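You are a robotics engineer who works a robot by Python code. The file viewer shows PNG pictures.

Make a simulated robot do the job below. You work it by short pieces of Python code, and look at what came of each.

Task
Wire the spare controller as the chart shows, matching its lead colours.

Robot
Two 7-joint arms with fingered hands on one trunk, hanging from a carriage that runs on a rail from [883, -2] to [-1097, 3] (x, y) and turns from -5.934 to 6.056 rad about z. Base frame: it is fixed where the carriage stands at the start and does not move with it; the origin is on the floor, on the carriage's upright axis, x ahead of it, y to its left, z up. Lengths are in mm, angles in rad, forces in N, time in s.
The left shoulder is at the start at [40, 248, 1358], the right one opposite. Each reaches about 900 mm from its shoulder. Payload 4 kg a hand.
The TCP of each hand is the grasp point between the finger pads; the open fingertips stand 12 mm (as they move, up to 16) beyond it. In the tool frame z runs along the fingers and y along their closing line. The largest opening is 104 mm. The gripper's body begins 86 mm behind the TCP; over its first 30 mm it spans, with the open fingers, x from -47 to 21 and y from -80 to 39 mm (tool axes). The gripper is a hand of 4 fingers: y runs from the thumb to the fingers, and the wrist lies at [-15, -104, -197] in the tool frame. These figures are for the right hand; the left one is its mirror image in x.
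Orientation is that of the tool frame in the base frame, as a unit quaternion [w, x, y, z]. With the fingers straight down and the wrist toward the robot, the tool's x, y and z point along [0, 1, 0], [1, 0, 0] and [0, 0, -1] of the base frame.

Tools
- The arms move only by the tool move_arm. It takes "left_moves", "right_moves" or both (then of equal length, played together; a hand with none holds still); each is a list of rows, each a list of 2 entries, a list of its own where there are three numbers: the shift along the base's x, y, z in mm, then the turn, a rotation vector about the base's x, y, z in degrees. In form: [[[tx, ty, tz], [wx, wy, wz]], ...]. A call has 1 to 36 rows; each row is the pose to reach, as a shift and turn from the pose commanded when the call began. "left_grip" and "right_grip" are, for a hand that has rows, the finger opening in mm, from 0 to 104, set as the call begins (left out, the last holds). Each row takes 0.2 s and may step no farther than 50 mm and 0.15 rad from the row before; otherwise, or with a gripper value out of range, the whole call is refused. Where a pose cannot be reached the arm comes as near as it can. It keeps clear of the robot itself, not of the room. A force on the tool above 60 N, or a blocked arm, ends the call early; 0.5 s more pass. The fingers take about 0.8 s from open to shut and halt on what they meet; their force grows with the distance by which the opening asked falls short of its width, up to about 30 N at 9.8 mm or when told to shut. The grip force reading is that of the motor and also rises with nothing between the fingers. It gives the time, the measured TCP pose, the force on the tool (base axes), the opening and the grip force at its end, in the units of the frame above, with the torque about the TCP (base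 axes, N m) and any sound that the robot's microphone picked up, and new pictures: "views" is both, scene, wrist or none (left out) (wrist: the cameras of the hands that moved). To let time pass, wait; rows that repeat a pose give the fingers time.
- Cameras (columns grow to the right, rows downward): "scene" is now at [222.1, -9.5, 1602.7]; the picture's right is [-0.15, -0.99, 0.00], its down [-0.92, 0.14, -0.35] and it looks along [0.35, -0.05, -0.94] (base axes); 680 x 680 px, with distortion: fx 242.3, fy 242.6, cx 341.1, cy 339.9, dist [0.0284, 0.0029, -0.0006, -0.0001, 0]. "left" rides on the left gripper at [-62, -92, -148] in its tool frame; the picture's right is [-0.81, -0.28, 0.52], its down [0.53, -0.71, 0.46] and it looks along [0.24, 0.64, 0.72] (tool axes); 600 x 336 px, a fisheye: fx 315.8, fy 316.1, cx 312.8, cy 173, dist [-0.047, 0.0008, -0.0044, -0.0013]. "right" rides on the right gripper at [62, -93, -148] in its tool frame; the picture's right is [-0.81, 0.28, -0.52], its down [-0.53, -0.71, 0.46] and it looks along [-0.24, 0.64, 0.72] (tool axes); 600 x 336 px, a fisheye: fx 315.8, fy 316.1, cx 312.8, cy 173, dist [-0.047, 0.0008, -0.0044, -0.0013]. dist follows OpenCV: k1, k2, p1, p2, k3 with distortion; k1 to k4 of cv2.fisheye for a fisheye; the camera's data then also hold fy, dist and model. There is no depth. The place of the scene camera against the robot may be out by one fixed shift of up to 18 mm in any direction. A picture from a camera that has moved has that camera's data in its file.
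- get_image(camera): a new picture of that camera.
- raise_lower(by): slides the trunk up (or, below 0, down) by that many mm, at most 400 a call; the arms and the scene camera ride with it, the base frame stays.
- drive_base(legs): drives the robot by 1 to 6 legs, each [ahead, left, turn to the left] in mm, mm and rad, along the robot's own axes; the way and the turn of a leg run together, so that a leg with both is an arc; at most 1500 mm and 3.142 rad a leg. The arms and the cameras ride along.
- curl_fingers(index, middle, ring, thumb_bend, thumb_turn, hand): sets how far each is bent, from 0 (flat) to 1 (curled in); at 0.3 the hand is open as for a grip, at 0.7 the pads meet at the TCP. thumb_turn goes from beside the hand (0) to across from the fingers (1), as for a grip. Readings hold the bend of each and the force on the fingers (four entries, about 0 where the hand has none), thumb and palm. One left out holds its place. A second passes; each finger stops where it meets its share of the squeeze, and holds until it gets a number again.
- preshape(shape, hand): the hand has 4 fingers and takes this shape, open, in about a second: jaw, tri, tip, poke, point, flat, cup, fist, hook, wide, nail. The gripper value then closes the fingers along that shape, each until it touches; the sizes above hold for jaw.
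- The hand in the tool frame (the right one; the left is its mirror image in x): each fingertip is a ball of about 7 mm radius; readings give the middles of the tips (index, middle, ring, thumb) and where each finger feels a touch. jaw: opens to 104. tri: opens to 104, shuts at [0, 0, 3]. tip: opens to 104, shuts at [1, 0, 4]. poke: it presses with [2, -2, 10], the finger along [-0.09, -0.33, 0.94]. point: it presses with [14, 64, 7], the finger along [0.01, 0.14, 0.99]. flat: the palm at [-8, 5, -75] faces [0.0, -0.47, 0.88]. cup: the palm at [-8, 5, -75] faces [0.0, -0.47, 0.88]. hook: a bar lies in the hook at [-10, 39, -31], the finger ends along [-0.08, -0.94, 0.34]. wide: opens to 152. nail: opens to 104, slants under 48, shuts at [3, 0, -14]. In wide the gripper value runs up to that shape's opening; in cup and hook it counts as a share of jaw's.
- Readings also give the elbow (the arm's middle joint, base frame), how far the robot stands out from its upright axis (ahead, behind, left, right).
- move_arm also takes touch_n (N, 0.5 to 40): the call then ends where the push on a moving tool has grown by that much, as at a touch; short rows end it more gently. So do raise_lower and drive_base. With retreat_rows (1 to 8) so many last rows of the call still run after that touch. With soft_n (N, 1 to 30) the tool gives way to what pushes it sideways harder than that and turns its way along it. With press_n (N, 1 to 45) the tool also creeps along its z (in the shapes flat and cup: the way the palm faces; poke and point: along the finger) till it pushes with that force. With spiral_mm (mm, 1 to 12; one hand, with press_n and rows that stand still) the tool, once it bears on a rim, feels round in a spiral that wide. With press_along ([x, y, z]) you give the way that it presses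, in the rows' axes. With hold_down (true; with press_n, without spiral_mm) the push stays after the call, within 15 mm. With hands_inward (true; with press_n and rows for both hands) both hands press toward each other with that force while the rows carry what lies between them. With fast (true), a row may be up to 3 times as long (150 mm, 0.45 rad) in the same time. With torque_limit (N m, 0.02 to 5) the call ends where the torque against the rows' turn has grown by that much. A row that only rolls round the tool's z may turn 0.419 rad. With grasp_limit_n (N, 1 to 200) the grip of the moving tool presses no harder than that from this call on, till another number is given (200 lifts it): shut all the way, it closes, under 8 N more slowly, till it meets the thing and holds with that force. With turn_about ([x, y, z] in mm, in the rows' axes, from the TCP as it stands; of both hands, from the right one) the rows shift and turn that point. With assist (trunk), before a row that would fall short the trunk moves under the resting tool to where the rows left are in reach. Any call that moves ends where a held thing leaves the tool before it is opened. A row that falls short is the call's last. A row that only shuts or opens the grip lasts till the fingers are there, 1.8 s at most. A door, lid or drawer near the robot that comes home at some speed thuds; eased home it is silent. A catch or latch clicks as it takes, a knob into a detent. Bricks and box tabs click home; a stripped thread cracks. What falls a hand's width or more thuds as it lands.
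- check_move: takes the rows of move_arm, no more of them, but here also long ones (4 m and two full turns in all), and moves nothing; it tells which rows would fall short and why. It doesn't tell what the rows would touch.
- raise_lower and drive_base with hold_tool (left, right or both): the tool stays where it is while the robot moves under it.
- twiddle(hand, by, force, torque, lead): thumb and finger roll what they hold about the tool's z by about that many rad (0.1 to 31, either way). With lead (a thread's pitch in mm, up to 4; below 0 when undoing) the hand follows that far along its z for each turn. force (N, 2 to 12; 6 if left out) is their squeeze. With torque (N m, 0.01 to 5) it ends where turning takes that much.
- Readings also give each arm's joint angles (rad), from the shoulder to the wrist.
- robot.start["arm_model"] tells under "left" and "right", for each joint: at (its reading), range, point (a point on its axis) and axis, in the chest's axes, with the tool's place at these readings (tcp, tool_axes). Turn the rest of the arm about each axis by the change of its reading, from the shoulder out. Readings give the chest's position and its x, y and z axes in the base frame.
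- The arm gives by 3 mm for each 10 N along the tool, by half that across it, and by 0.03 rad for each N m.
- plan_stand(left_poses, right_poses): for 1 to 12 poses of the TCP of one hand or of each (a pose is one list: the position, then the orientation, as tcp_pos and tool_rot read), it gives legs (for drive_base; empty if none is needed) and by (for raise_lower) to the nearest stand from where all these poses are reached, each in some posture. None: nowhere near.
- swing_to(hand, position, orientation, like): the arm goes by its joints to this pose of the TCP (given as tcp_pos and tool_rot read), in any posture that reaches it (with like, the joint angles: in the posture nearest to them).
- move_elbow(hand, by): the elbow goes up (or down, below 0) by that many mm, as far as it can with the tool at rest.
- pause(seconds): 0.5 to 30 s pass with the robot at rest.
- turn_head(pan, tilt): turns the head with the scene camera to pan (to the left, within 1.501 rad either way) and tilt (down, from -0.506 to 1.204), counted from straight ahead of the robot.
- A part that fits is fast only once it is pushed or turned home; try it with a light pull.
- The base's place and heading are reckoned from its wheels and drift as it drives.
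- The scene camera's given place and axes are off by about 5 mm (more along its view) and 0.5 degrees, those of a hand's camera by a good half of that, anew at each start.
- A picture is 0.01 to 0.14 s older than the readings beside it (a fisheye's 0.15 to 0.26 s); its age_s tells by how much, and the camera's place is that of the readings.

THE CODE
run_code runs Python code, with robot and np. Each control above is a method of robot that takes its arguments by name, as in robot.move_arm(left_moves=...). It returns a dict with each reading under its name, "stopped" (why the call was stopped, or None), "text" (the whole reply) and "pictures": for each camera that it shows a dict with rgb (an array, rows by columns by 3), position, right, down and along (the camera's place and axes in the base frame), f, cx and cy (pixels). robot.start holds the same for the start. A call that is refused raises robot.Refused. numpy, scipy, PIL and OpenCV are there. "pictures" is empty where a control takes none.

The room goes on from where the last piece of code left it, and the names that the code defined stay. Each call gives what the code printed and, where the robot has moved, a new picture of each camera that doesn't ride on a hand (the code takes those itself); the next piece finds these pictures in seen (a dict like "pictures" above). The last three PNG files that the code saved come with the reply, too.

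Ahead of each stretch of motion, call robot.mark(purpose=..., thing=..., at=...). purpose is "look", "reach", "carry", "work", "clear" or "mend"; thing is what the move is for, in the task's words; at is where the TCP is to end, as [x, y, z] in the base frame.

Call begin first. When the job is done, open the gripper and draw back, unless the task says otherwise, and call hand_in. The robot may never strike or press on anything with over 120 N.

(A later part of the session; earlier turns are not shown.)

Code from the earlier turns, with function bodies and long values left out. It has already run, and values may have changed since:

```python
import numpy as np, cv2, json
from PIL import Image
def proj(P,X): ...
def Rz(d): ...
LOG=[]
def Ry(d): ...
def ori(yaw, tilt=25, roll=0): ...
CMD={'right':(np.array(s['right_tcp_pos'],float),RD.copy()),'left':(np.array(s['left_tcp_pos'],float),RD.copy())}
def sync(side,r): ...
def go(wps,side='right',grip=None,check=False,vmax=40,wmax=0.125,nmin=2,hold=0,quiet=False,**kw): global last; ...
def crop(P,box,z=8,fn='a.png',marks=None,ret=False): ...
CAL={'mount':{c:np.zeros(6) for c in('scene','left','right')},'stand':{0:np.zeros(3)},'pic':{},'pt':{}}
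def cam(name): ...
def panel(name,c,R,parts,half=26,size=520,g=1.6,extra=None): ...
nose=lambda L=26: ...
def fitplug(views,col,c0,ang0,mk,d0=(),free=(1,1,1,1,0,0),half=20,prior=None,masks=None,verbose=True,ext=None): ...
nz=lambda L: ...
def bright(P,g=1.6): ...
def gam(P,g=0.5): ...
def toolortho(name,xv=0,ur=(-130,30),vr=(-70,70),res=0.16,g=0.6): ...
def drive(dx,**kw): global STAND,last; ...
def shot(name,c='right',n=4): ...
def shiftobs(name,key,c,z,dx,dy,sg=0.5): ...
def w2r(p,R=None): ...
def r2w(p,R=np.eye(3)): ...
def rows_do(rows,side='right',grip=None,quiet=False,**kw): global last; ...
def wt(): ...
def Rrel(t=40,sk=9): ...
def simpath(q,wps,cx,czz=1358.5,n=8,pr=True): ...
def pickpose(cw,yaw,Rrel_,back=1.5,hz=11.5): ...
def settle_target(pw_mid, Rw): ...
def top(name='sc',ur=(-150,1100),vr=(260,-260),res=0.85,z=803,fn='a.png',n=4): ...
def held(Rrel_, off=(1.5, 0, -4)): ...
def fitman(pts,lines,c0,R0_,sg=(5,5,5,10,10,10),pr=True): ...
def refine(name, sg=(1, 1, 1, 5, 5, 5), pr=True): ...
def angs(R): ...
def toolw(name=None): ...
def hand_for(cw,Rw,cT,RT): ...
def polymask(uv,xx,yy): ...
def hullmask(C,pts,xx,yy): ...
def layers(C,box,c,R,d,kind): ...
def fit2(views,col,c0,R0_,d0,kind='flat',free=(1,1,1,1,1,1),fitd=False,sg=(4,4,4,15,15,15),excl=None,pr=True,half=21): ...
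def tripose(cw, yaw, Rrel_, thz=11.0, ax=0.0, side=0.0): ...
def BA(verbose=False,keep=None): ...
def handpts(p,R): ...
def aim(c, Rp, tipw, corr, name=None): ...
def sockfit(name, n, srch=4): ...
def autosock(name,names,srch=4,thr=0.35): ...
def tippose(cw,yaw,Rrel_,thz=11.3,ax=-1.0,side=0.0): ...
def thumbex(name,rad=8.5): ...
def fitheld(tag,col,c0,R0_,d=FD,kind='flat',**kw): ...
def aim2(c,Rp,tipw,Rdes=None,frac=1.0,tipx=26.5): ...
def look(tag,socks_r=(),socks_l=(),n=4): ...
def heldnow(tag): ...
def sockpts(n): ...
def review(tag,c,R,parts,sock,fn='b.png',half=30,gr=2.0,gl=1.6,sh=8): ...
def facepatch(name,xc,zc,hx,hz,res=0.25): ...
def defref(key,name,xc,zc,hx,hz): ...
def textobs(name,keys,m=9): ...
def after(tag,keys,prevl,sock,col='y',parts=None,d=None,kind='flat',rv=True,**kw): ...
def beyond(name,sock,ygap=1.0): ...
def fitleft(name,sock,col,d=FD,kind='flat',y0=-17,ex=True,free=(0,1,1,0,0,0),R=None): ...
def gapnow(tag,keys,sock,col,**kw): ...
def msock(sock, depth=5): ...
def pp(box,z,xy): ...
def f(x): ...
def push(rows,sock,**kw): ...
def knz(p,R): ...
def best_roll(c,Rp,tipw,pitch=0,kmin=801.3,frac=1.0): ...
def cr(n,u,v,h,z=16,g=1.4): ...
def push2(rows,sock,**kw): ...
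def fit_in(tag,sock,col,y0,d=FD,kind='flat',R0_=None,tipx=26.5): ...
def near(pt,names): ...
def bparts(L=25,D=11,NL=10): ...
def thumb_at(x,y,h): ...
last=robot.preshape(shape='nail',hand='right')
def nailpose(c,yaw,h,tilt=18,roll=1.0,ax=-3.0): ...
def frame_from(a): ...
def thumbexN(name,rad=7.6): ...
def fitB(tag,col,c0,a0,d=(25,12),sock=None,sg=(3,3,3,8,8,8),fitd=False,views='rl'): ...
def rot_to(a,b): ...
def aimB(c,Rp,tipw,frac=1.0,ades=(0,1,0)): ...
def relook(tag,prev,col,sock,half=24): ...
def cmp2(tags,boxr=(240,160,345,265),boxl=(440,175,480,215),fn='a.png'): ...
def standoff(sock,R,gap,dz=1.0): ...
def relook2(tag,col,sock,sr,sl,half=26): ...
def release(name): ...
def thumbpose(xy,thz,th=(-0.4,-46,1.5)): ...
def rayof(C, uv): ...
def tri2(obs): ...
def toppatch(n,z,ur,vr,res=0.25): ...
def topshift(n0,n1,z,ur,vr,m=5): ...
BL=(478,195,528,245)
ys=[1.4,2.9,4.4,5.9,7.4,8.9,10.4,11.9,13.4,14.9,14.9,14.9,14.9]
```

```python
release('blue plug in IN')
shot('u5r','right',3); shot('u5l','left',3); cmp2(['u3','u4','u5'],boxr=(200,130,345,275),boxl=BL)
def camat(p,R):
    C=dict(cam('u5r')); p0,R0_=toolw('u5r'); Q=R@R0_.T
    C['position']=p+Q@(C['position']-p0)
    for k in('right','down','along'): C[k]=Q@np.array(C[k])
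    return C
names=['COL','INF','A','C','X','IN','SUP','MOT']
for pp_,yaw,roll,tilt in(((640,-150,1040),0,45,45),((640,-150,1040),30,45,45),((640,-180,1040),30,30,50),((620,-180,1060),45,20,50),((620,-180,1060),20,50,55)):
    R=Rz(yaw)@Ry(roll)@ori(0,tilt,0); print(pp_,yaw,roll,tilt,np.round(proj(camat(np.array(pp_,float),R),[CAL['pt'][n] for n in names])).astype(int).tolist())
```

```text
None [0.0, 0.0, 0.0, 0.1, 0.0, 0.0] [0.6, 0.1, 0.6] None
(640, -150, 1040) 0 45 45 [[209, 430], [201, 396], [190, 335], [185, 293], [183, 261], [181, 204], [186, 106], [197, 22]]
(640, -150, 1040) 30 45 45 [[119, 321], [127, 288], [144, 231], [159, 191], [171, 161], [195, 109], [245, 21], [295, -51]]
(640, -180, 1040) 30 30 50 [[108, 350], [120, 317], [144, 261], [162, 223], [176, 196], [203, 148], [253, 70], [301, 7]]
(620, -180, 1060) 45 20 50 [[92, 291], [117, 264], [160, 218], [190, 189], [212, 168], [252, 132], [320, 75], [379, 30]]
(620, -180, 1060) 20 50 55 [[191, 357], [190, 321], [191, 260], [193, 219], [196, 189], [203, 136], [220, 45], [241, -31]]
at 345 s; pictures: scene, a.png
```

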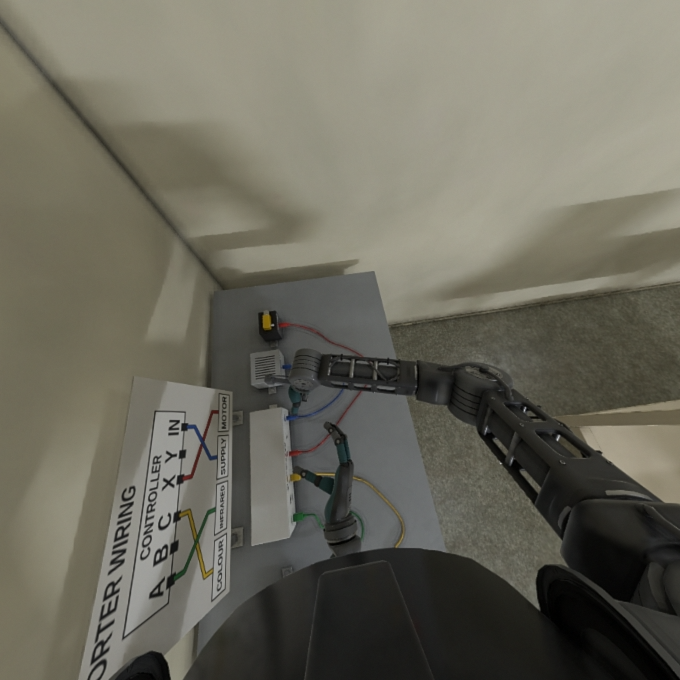

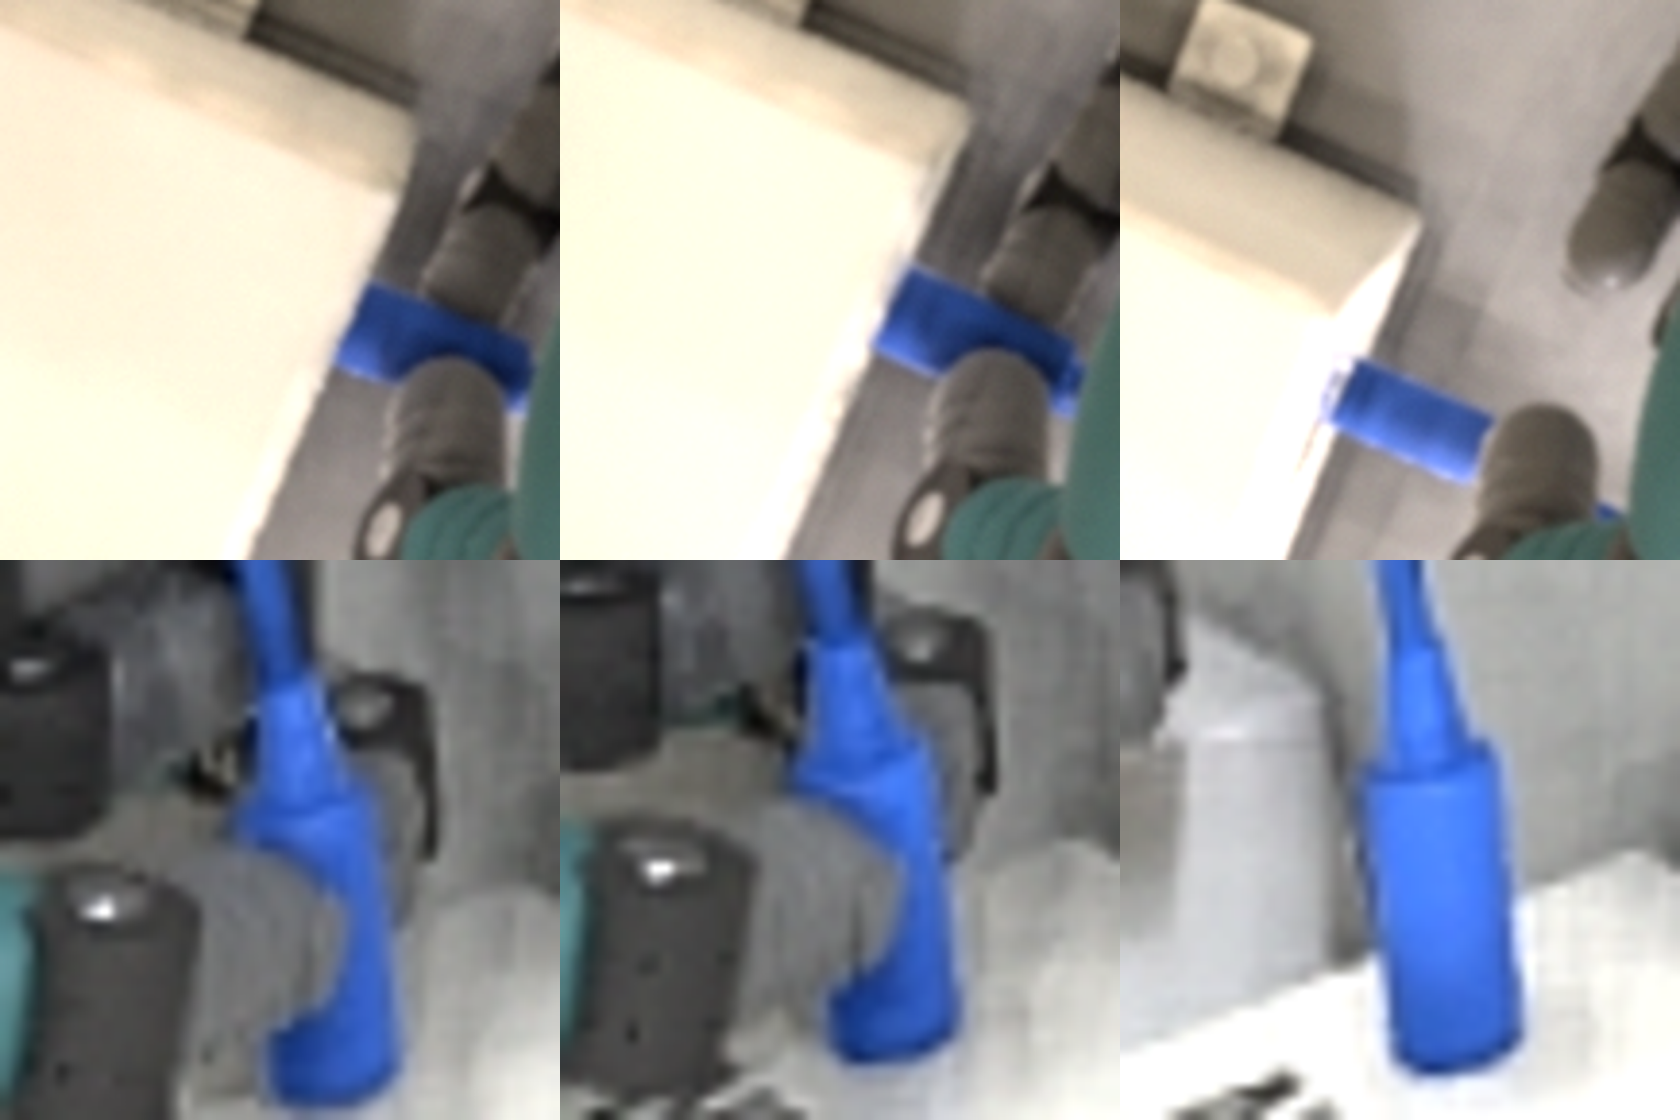

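```python
p0,Rc=CMD['right']
Rf=Rz(40)@Ry(22)@ori(0,48,0)
wps=[(p0+[12,-60,55],Rz(6)@Ry(42)@ori(0,22,0)),(np.array([640,-180,945.]),Rf)]
q1=simpath(np.array(last['right_joint angles']),wps,312)
c=go(wps,check=True)
if 'every row' in c['text']:
    robot.mark(purpose='clear',thing='the wired controller',at=[640.,-180.,1065.])
    go(wps[:1],quiet=True) if False else None
    go(wps,grip=60,quiet=True)
    print(last['stopped'],last['right_contact_force'],last['right_finger forces'],last.get('heard'),last['stands out'])
    if not last['stopped']:
        last=robot.raise_lower(by=120); LOG.append(last); sync('right',last); sync('left',last)
        print(last['stopped'],last['right_tcp_pos'],last['left_tcp_pos'],last['right_grip_width'],last['left_grip_width'],last.get('heard'))
    look('v0',(),()); shot('sc','scene',4)
    Image.fromarray(np.vstack([bright(cam('v0r'),1.3)['rgb'],bright(cam('v0l'),1.3)['rgb']])).resize((1500,1680),Image.LANCZOS).save('a.png')
    top('sc',ur=(150,1050),vr=(260,-260),res=0.6,fn='b.png')
```

```text
err 0.000 q [ 0.76  0.44 -1.37  1.8   0.99 -1.3   1.41] el [ 255. -359. 1139.] wr [ 374.  -28. 1114.]
err 0.000 q [ 0.55  1.16 -1.13  1.9   1.85 -0.91  0.07] el [ 133. -534. 1233.] wr [ 389. -333. 1096.]
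9 rows: every row is in reach
right fingertips at the last pose, as now bent (base frame): [[662.0, -173.0, 947.0], [671.0, -208.0, 968.0], [677.0, -224.0, 963.0], [636.0, -195.0, 962.0]]
None [0.6, -1.0, -1.0] [0.0, 0.0, 0.1, 0.0, 0.0, 0.0] None [446.0, 297.0, 354.0, 608.0]
None [639.1, -180.1, 1063.9] [517.2, 55.6, 1110.7] 59.0 104.0 None
at 350 s; pictures: scene, a.png, b.png
```

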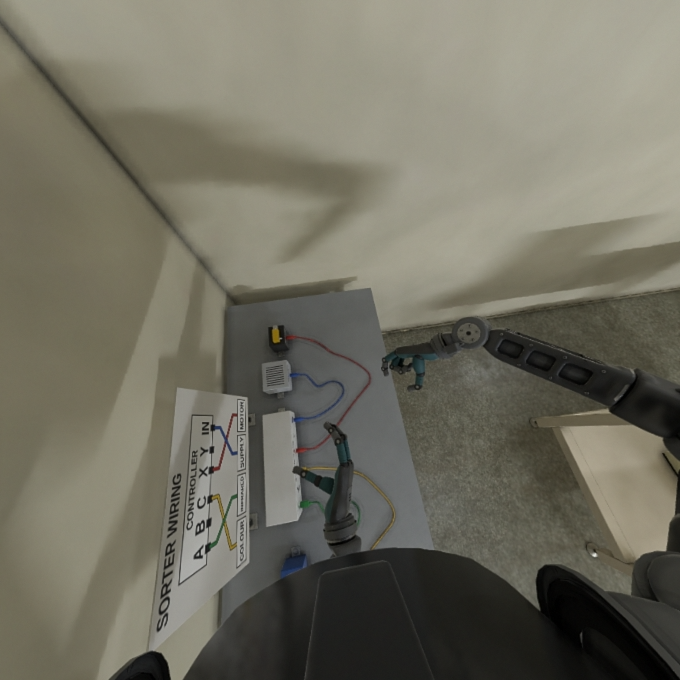

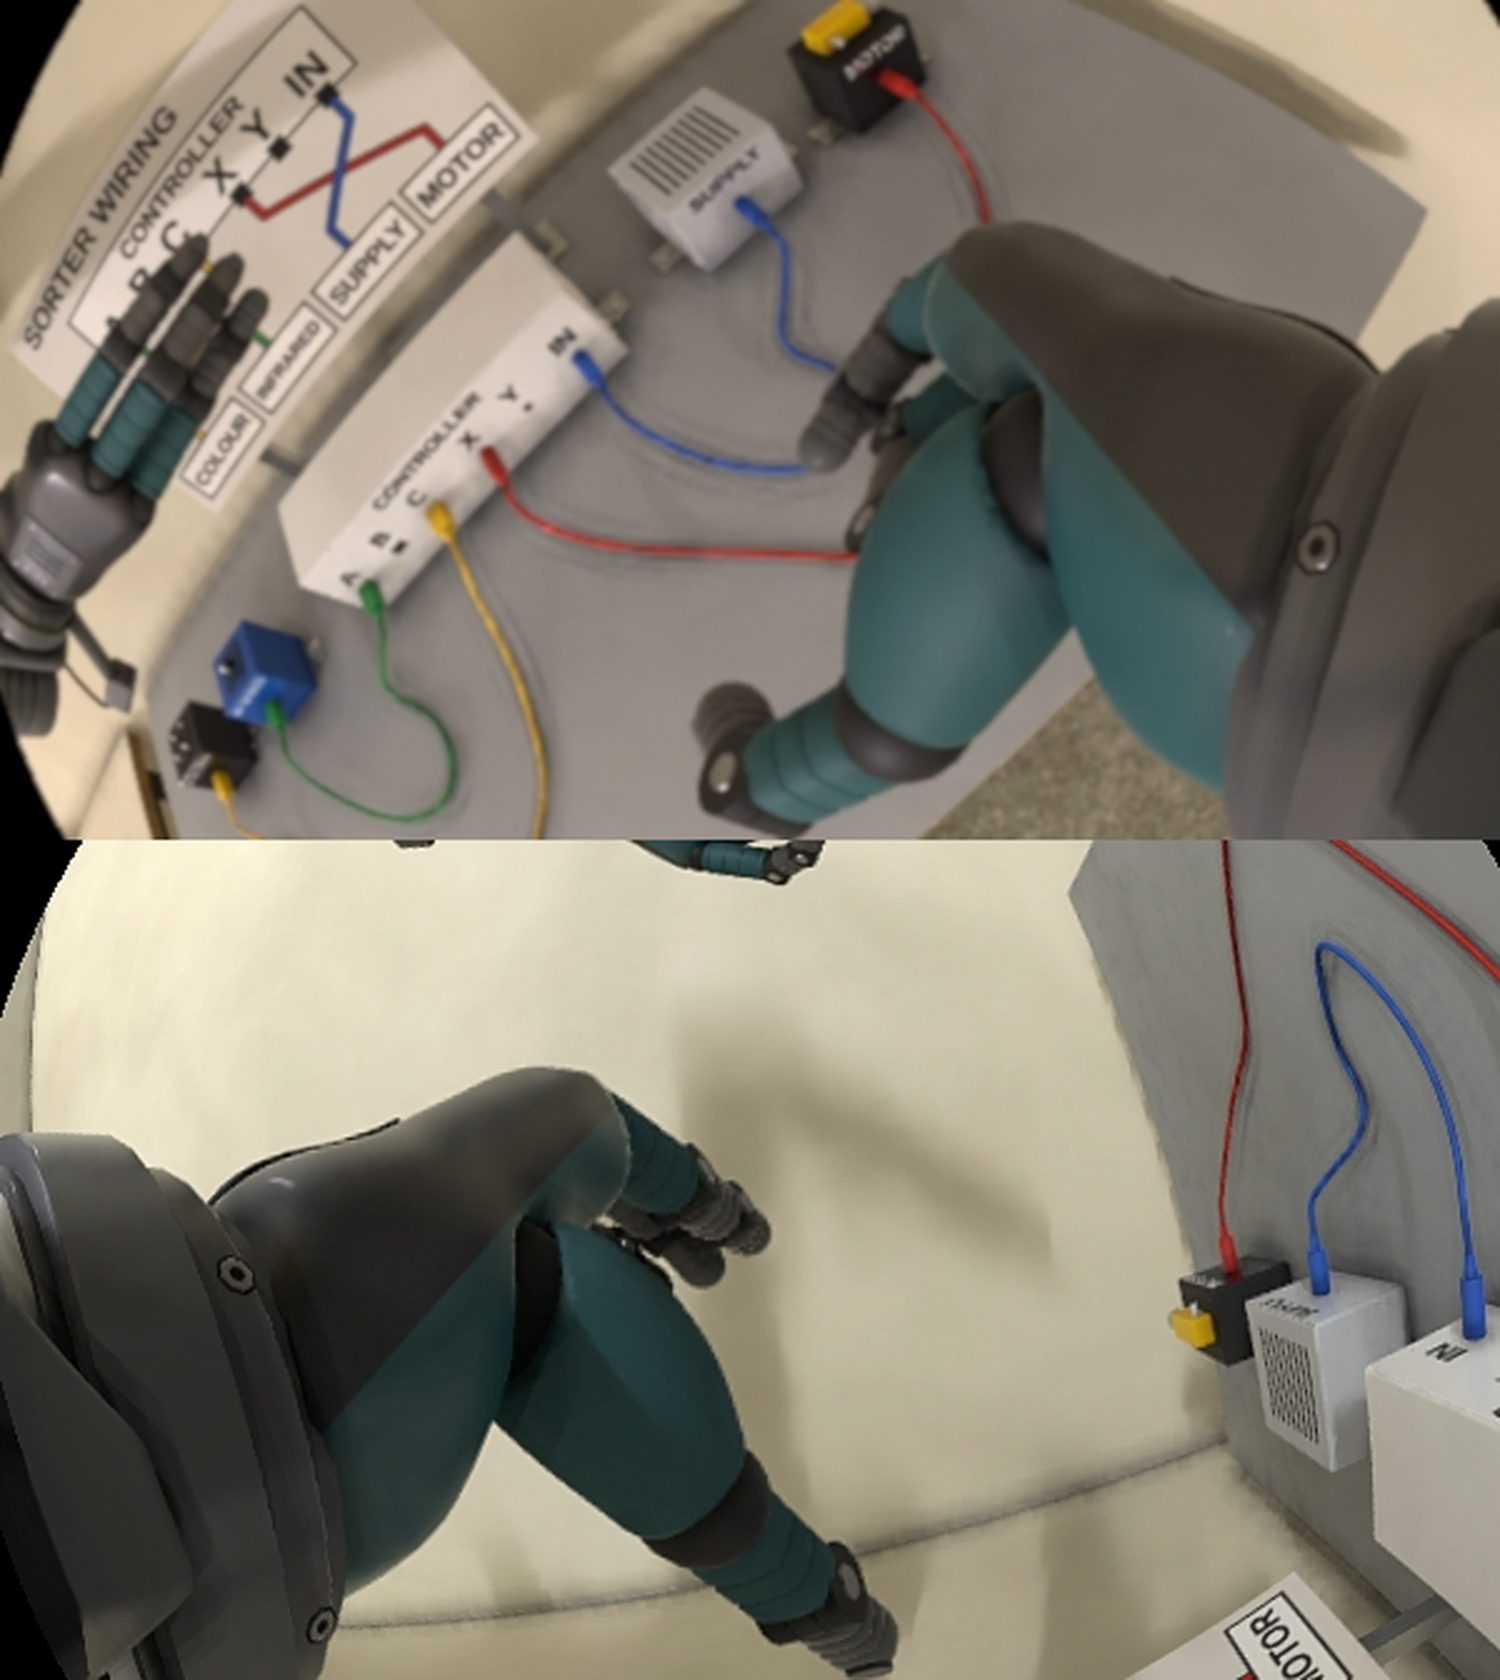

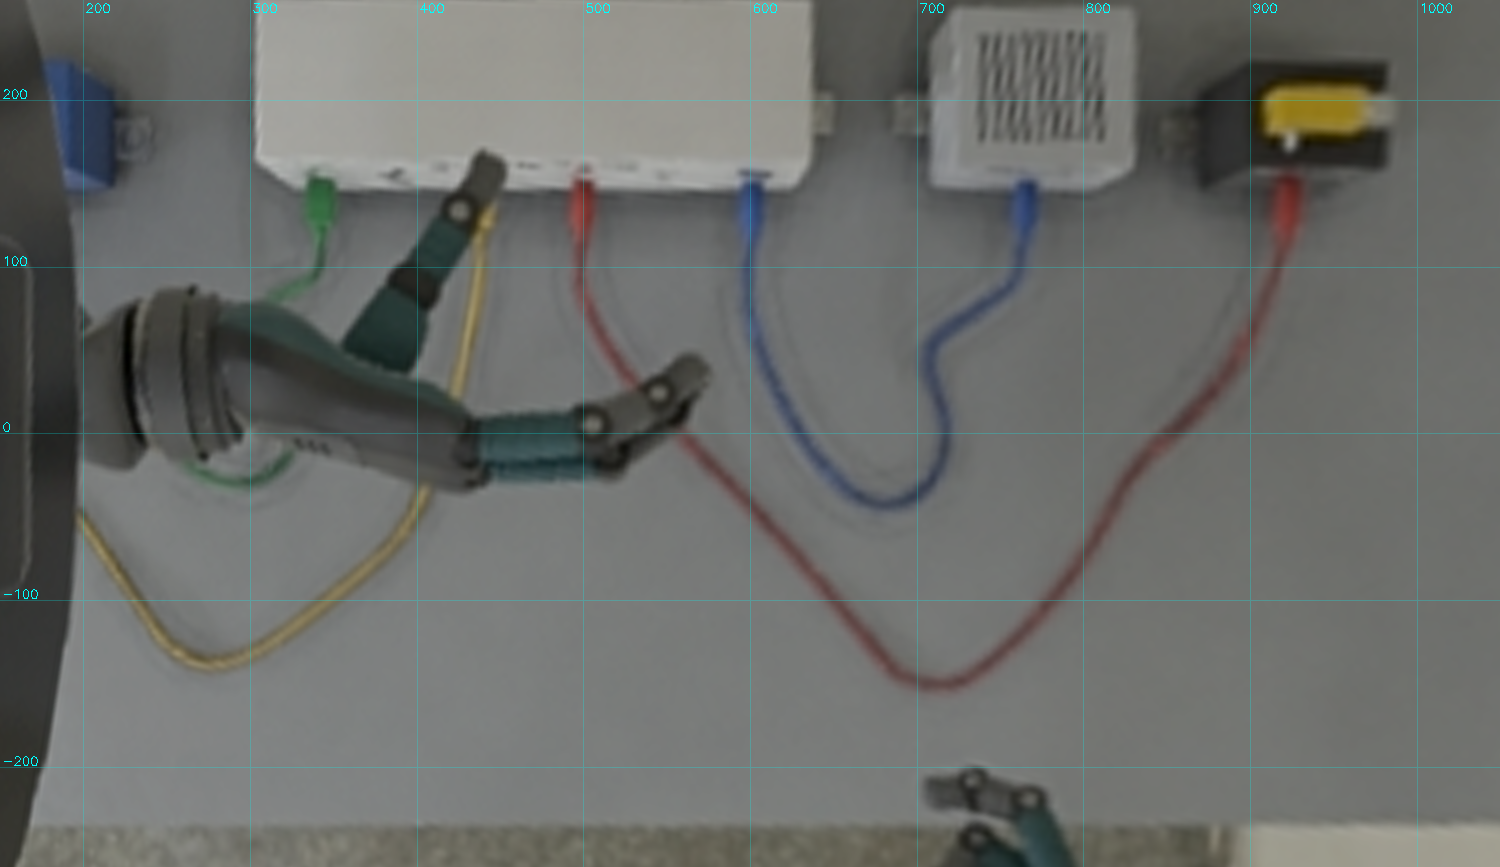

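```python
im=crop(bright(cam('sc'),1.4),(145,380,260,655),5,ret=True); im=np.rot90(im,-1)
Image.fromarray(np.ascontiguousarray(im)).save('a.png')
ps=[panel('v0r',CAL['pt'][n]+[0,-12,0],np.eye(3),None,half=45,size=400,g=1.5) for n in names]
Image.fromarray(np.vstack([np.hstack(ps[:4]),np.hstack(ps[4:])])).save('b.png')
```

```text
at 350 s; pictures: a.png, b.png
```

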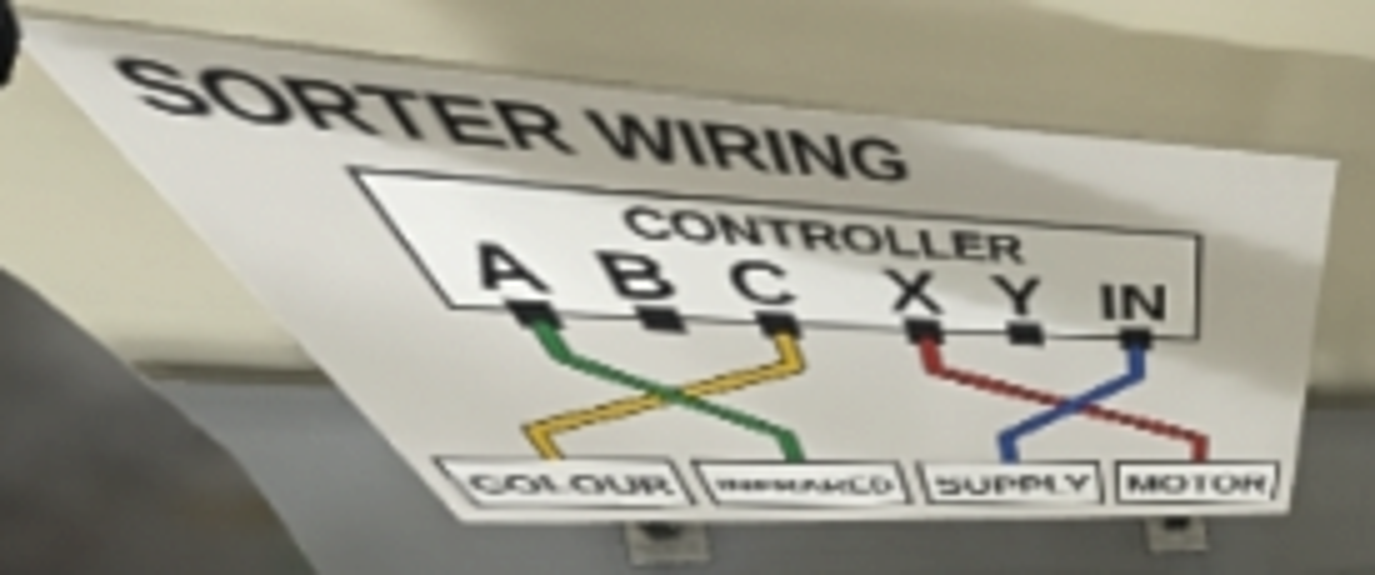

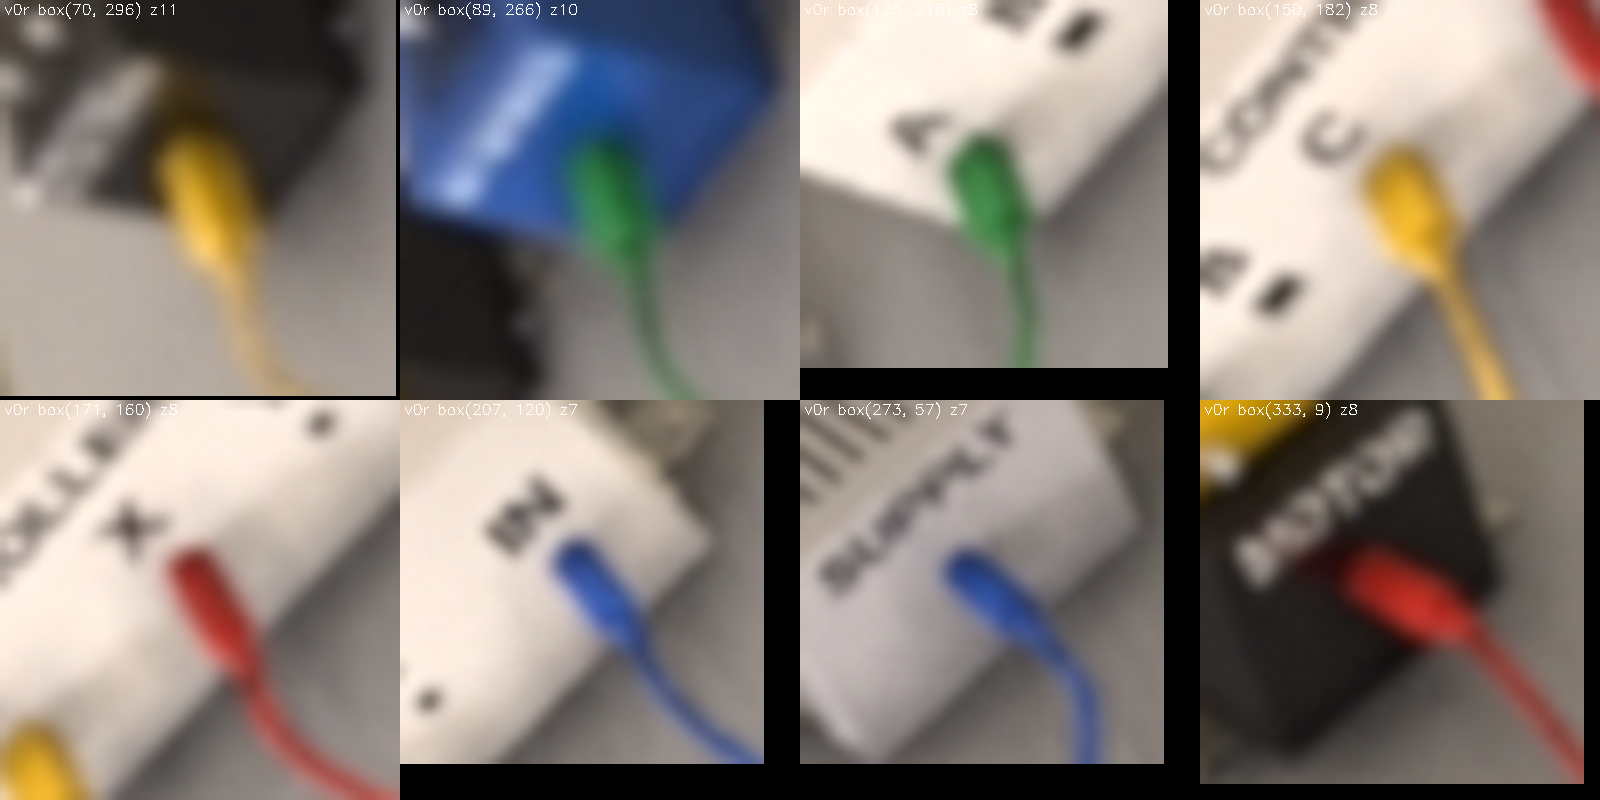

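Request:
hand_in()

```text
Handed in.
```

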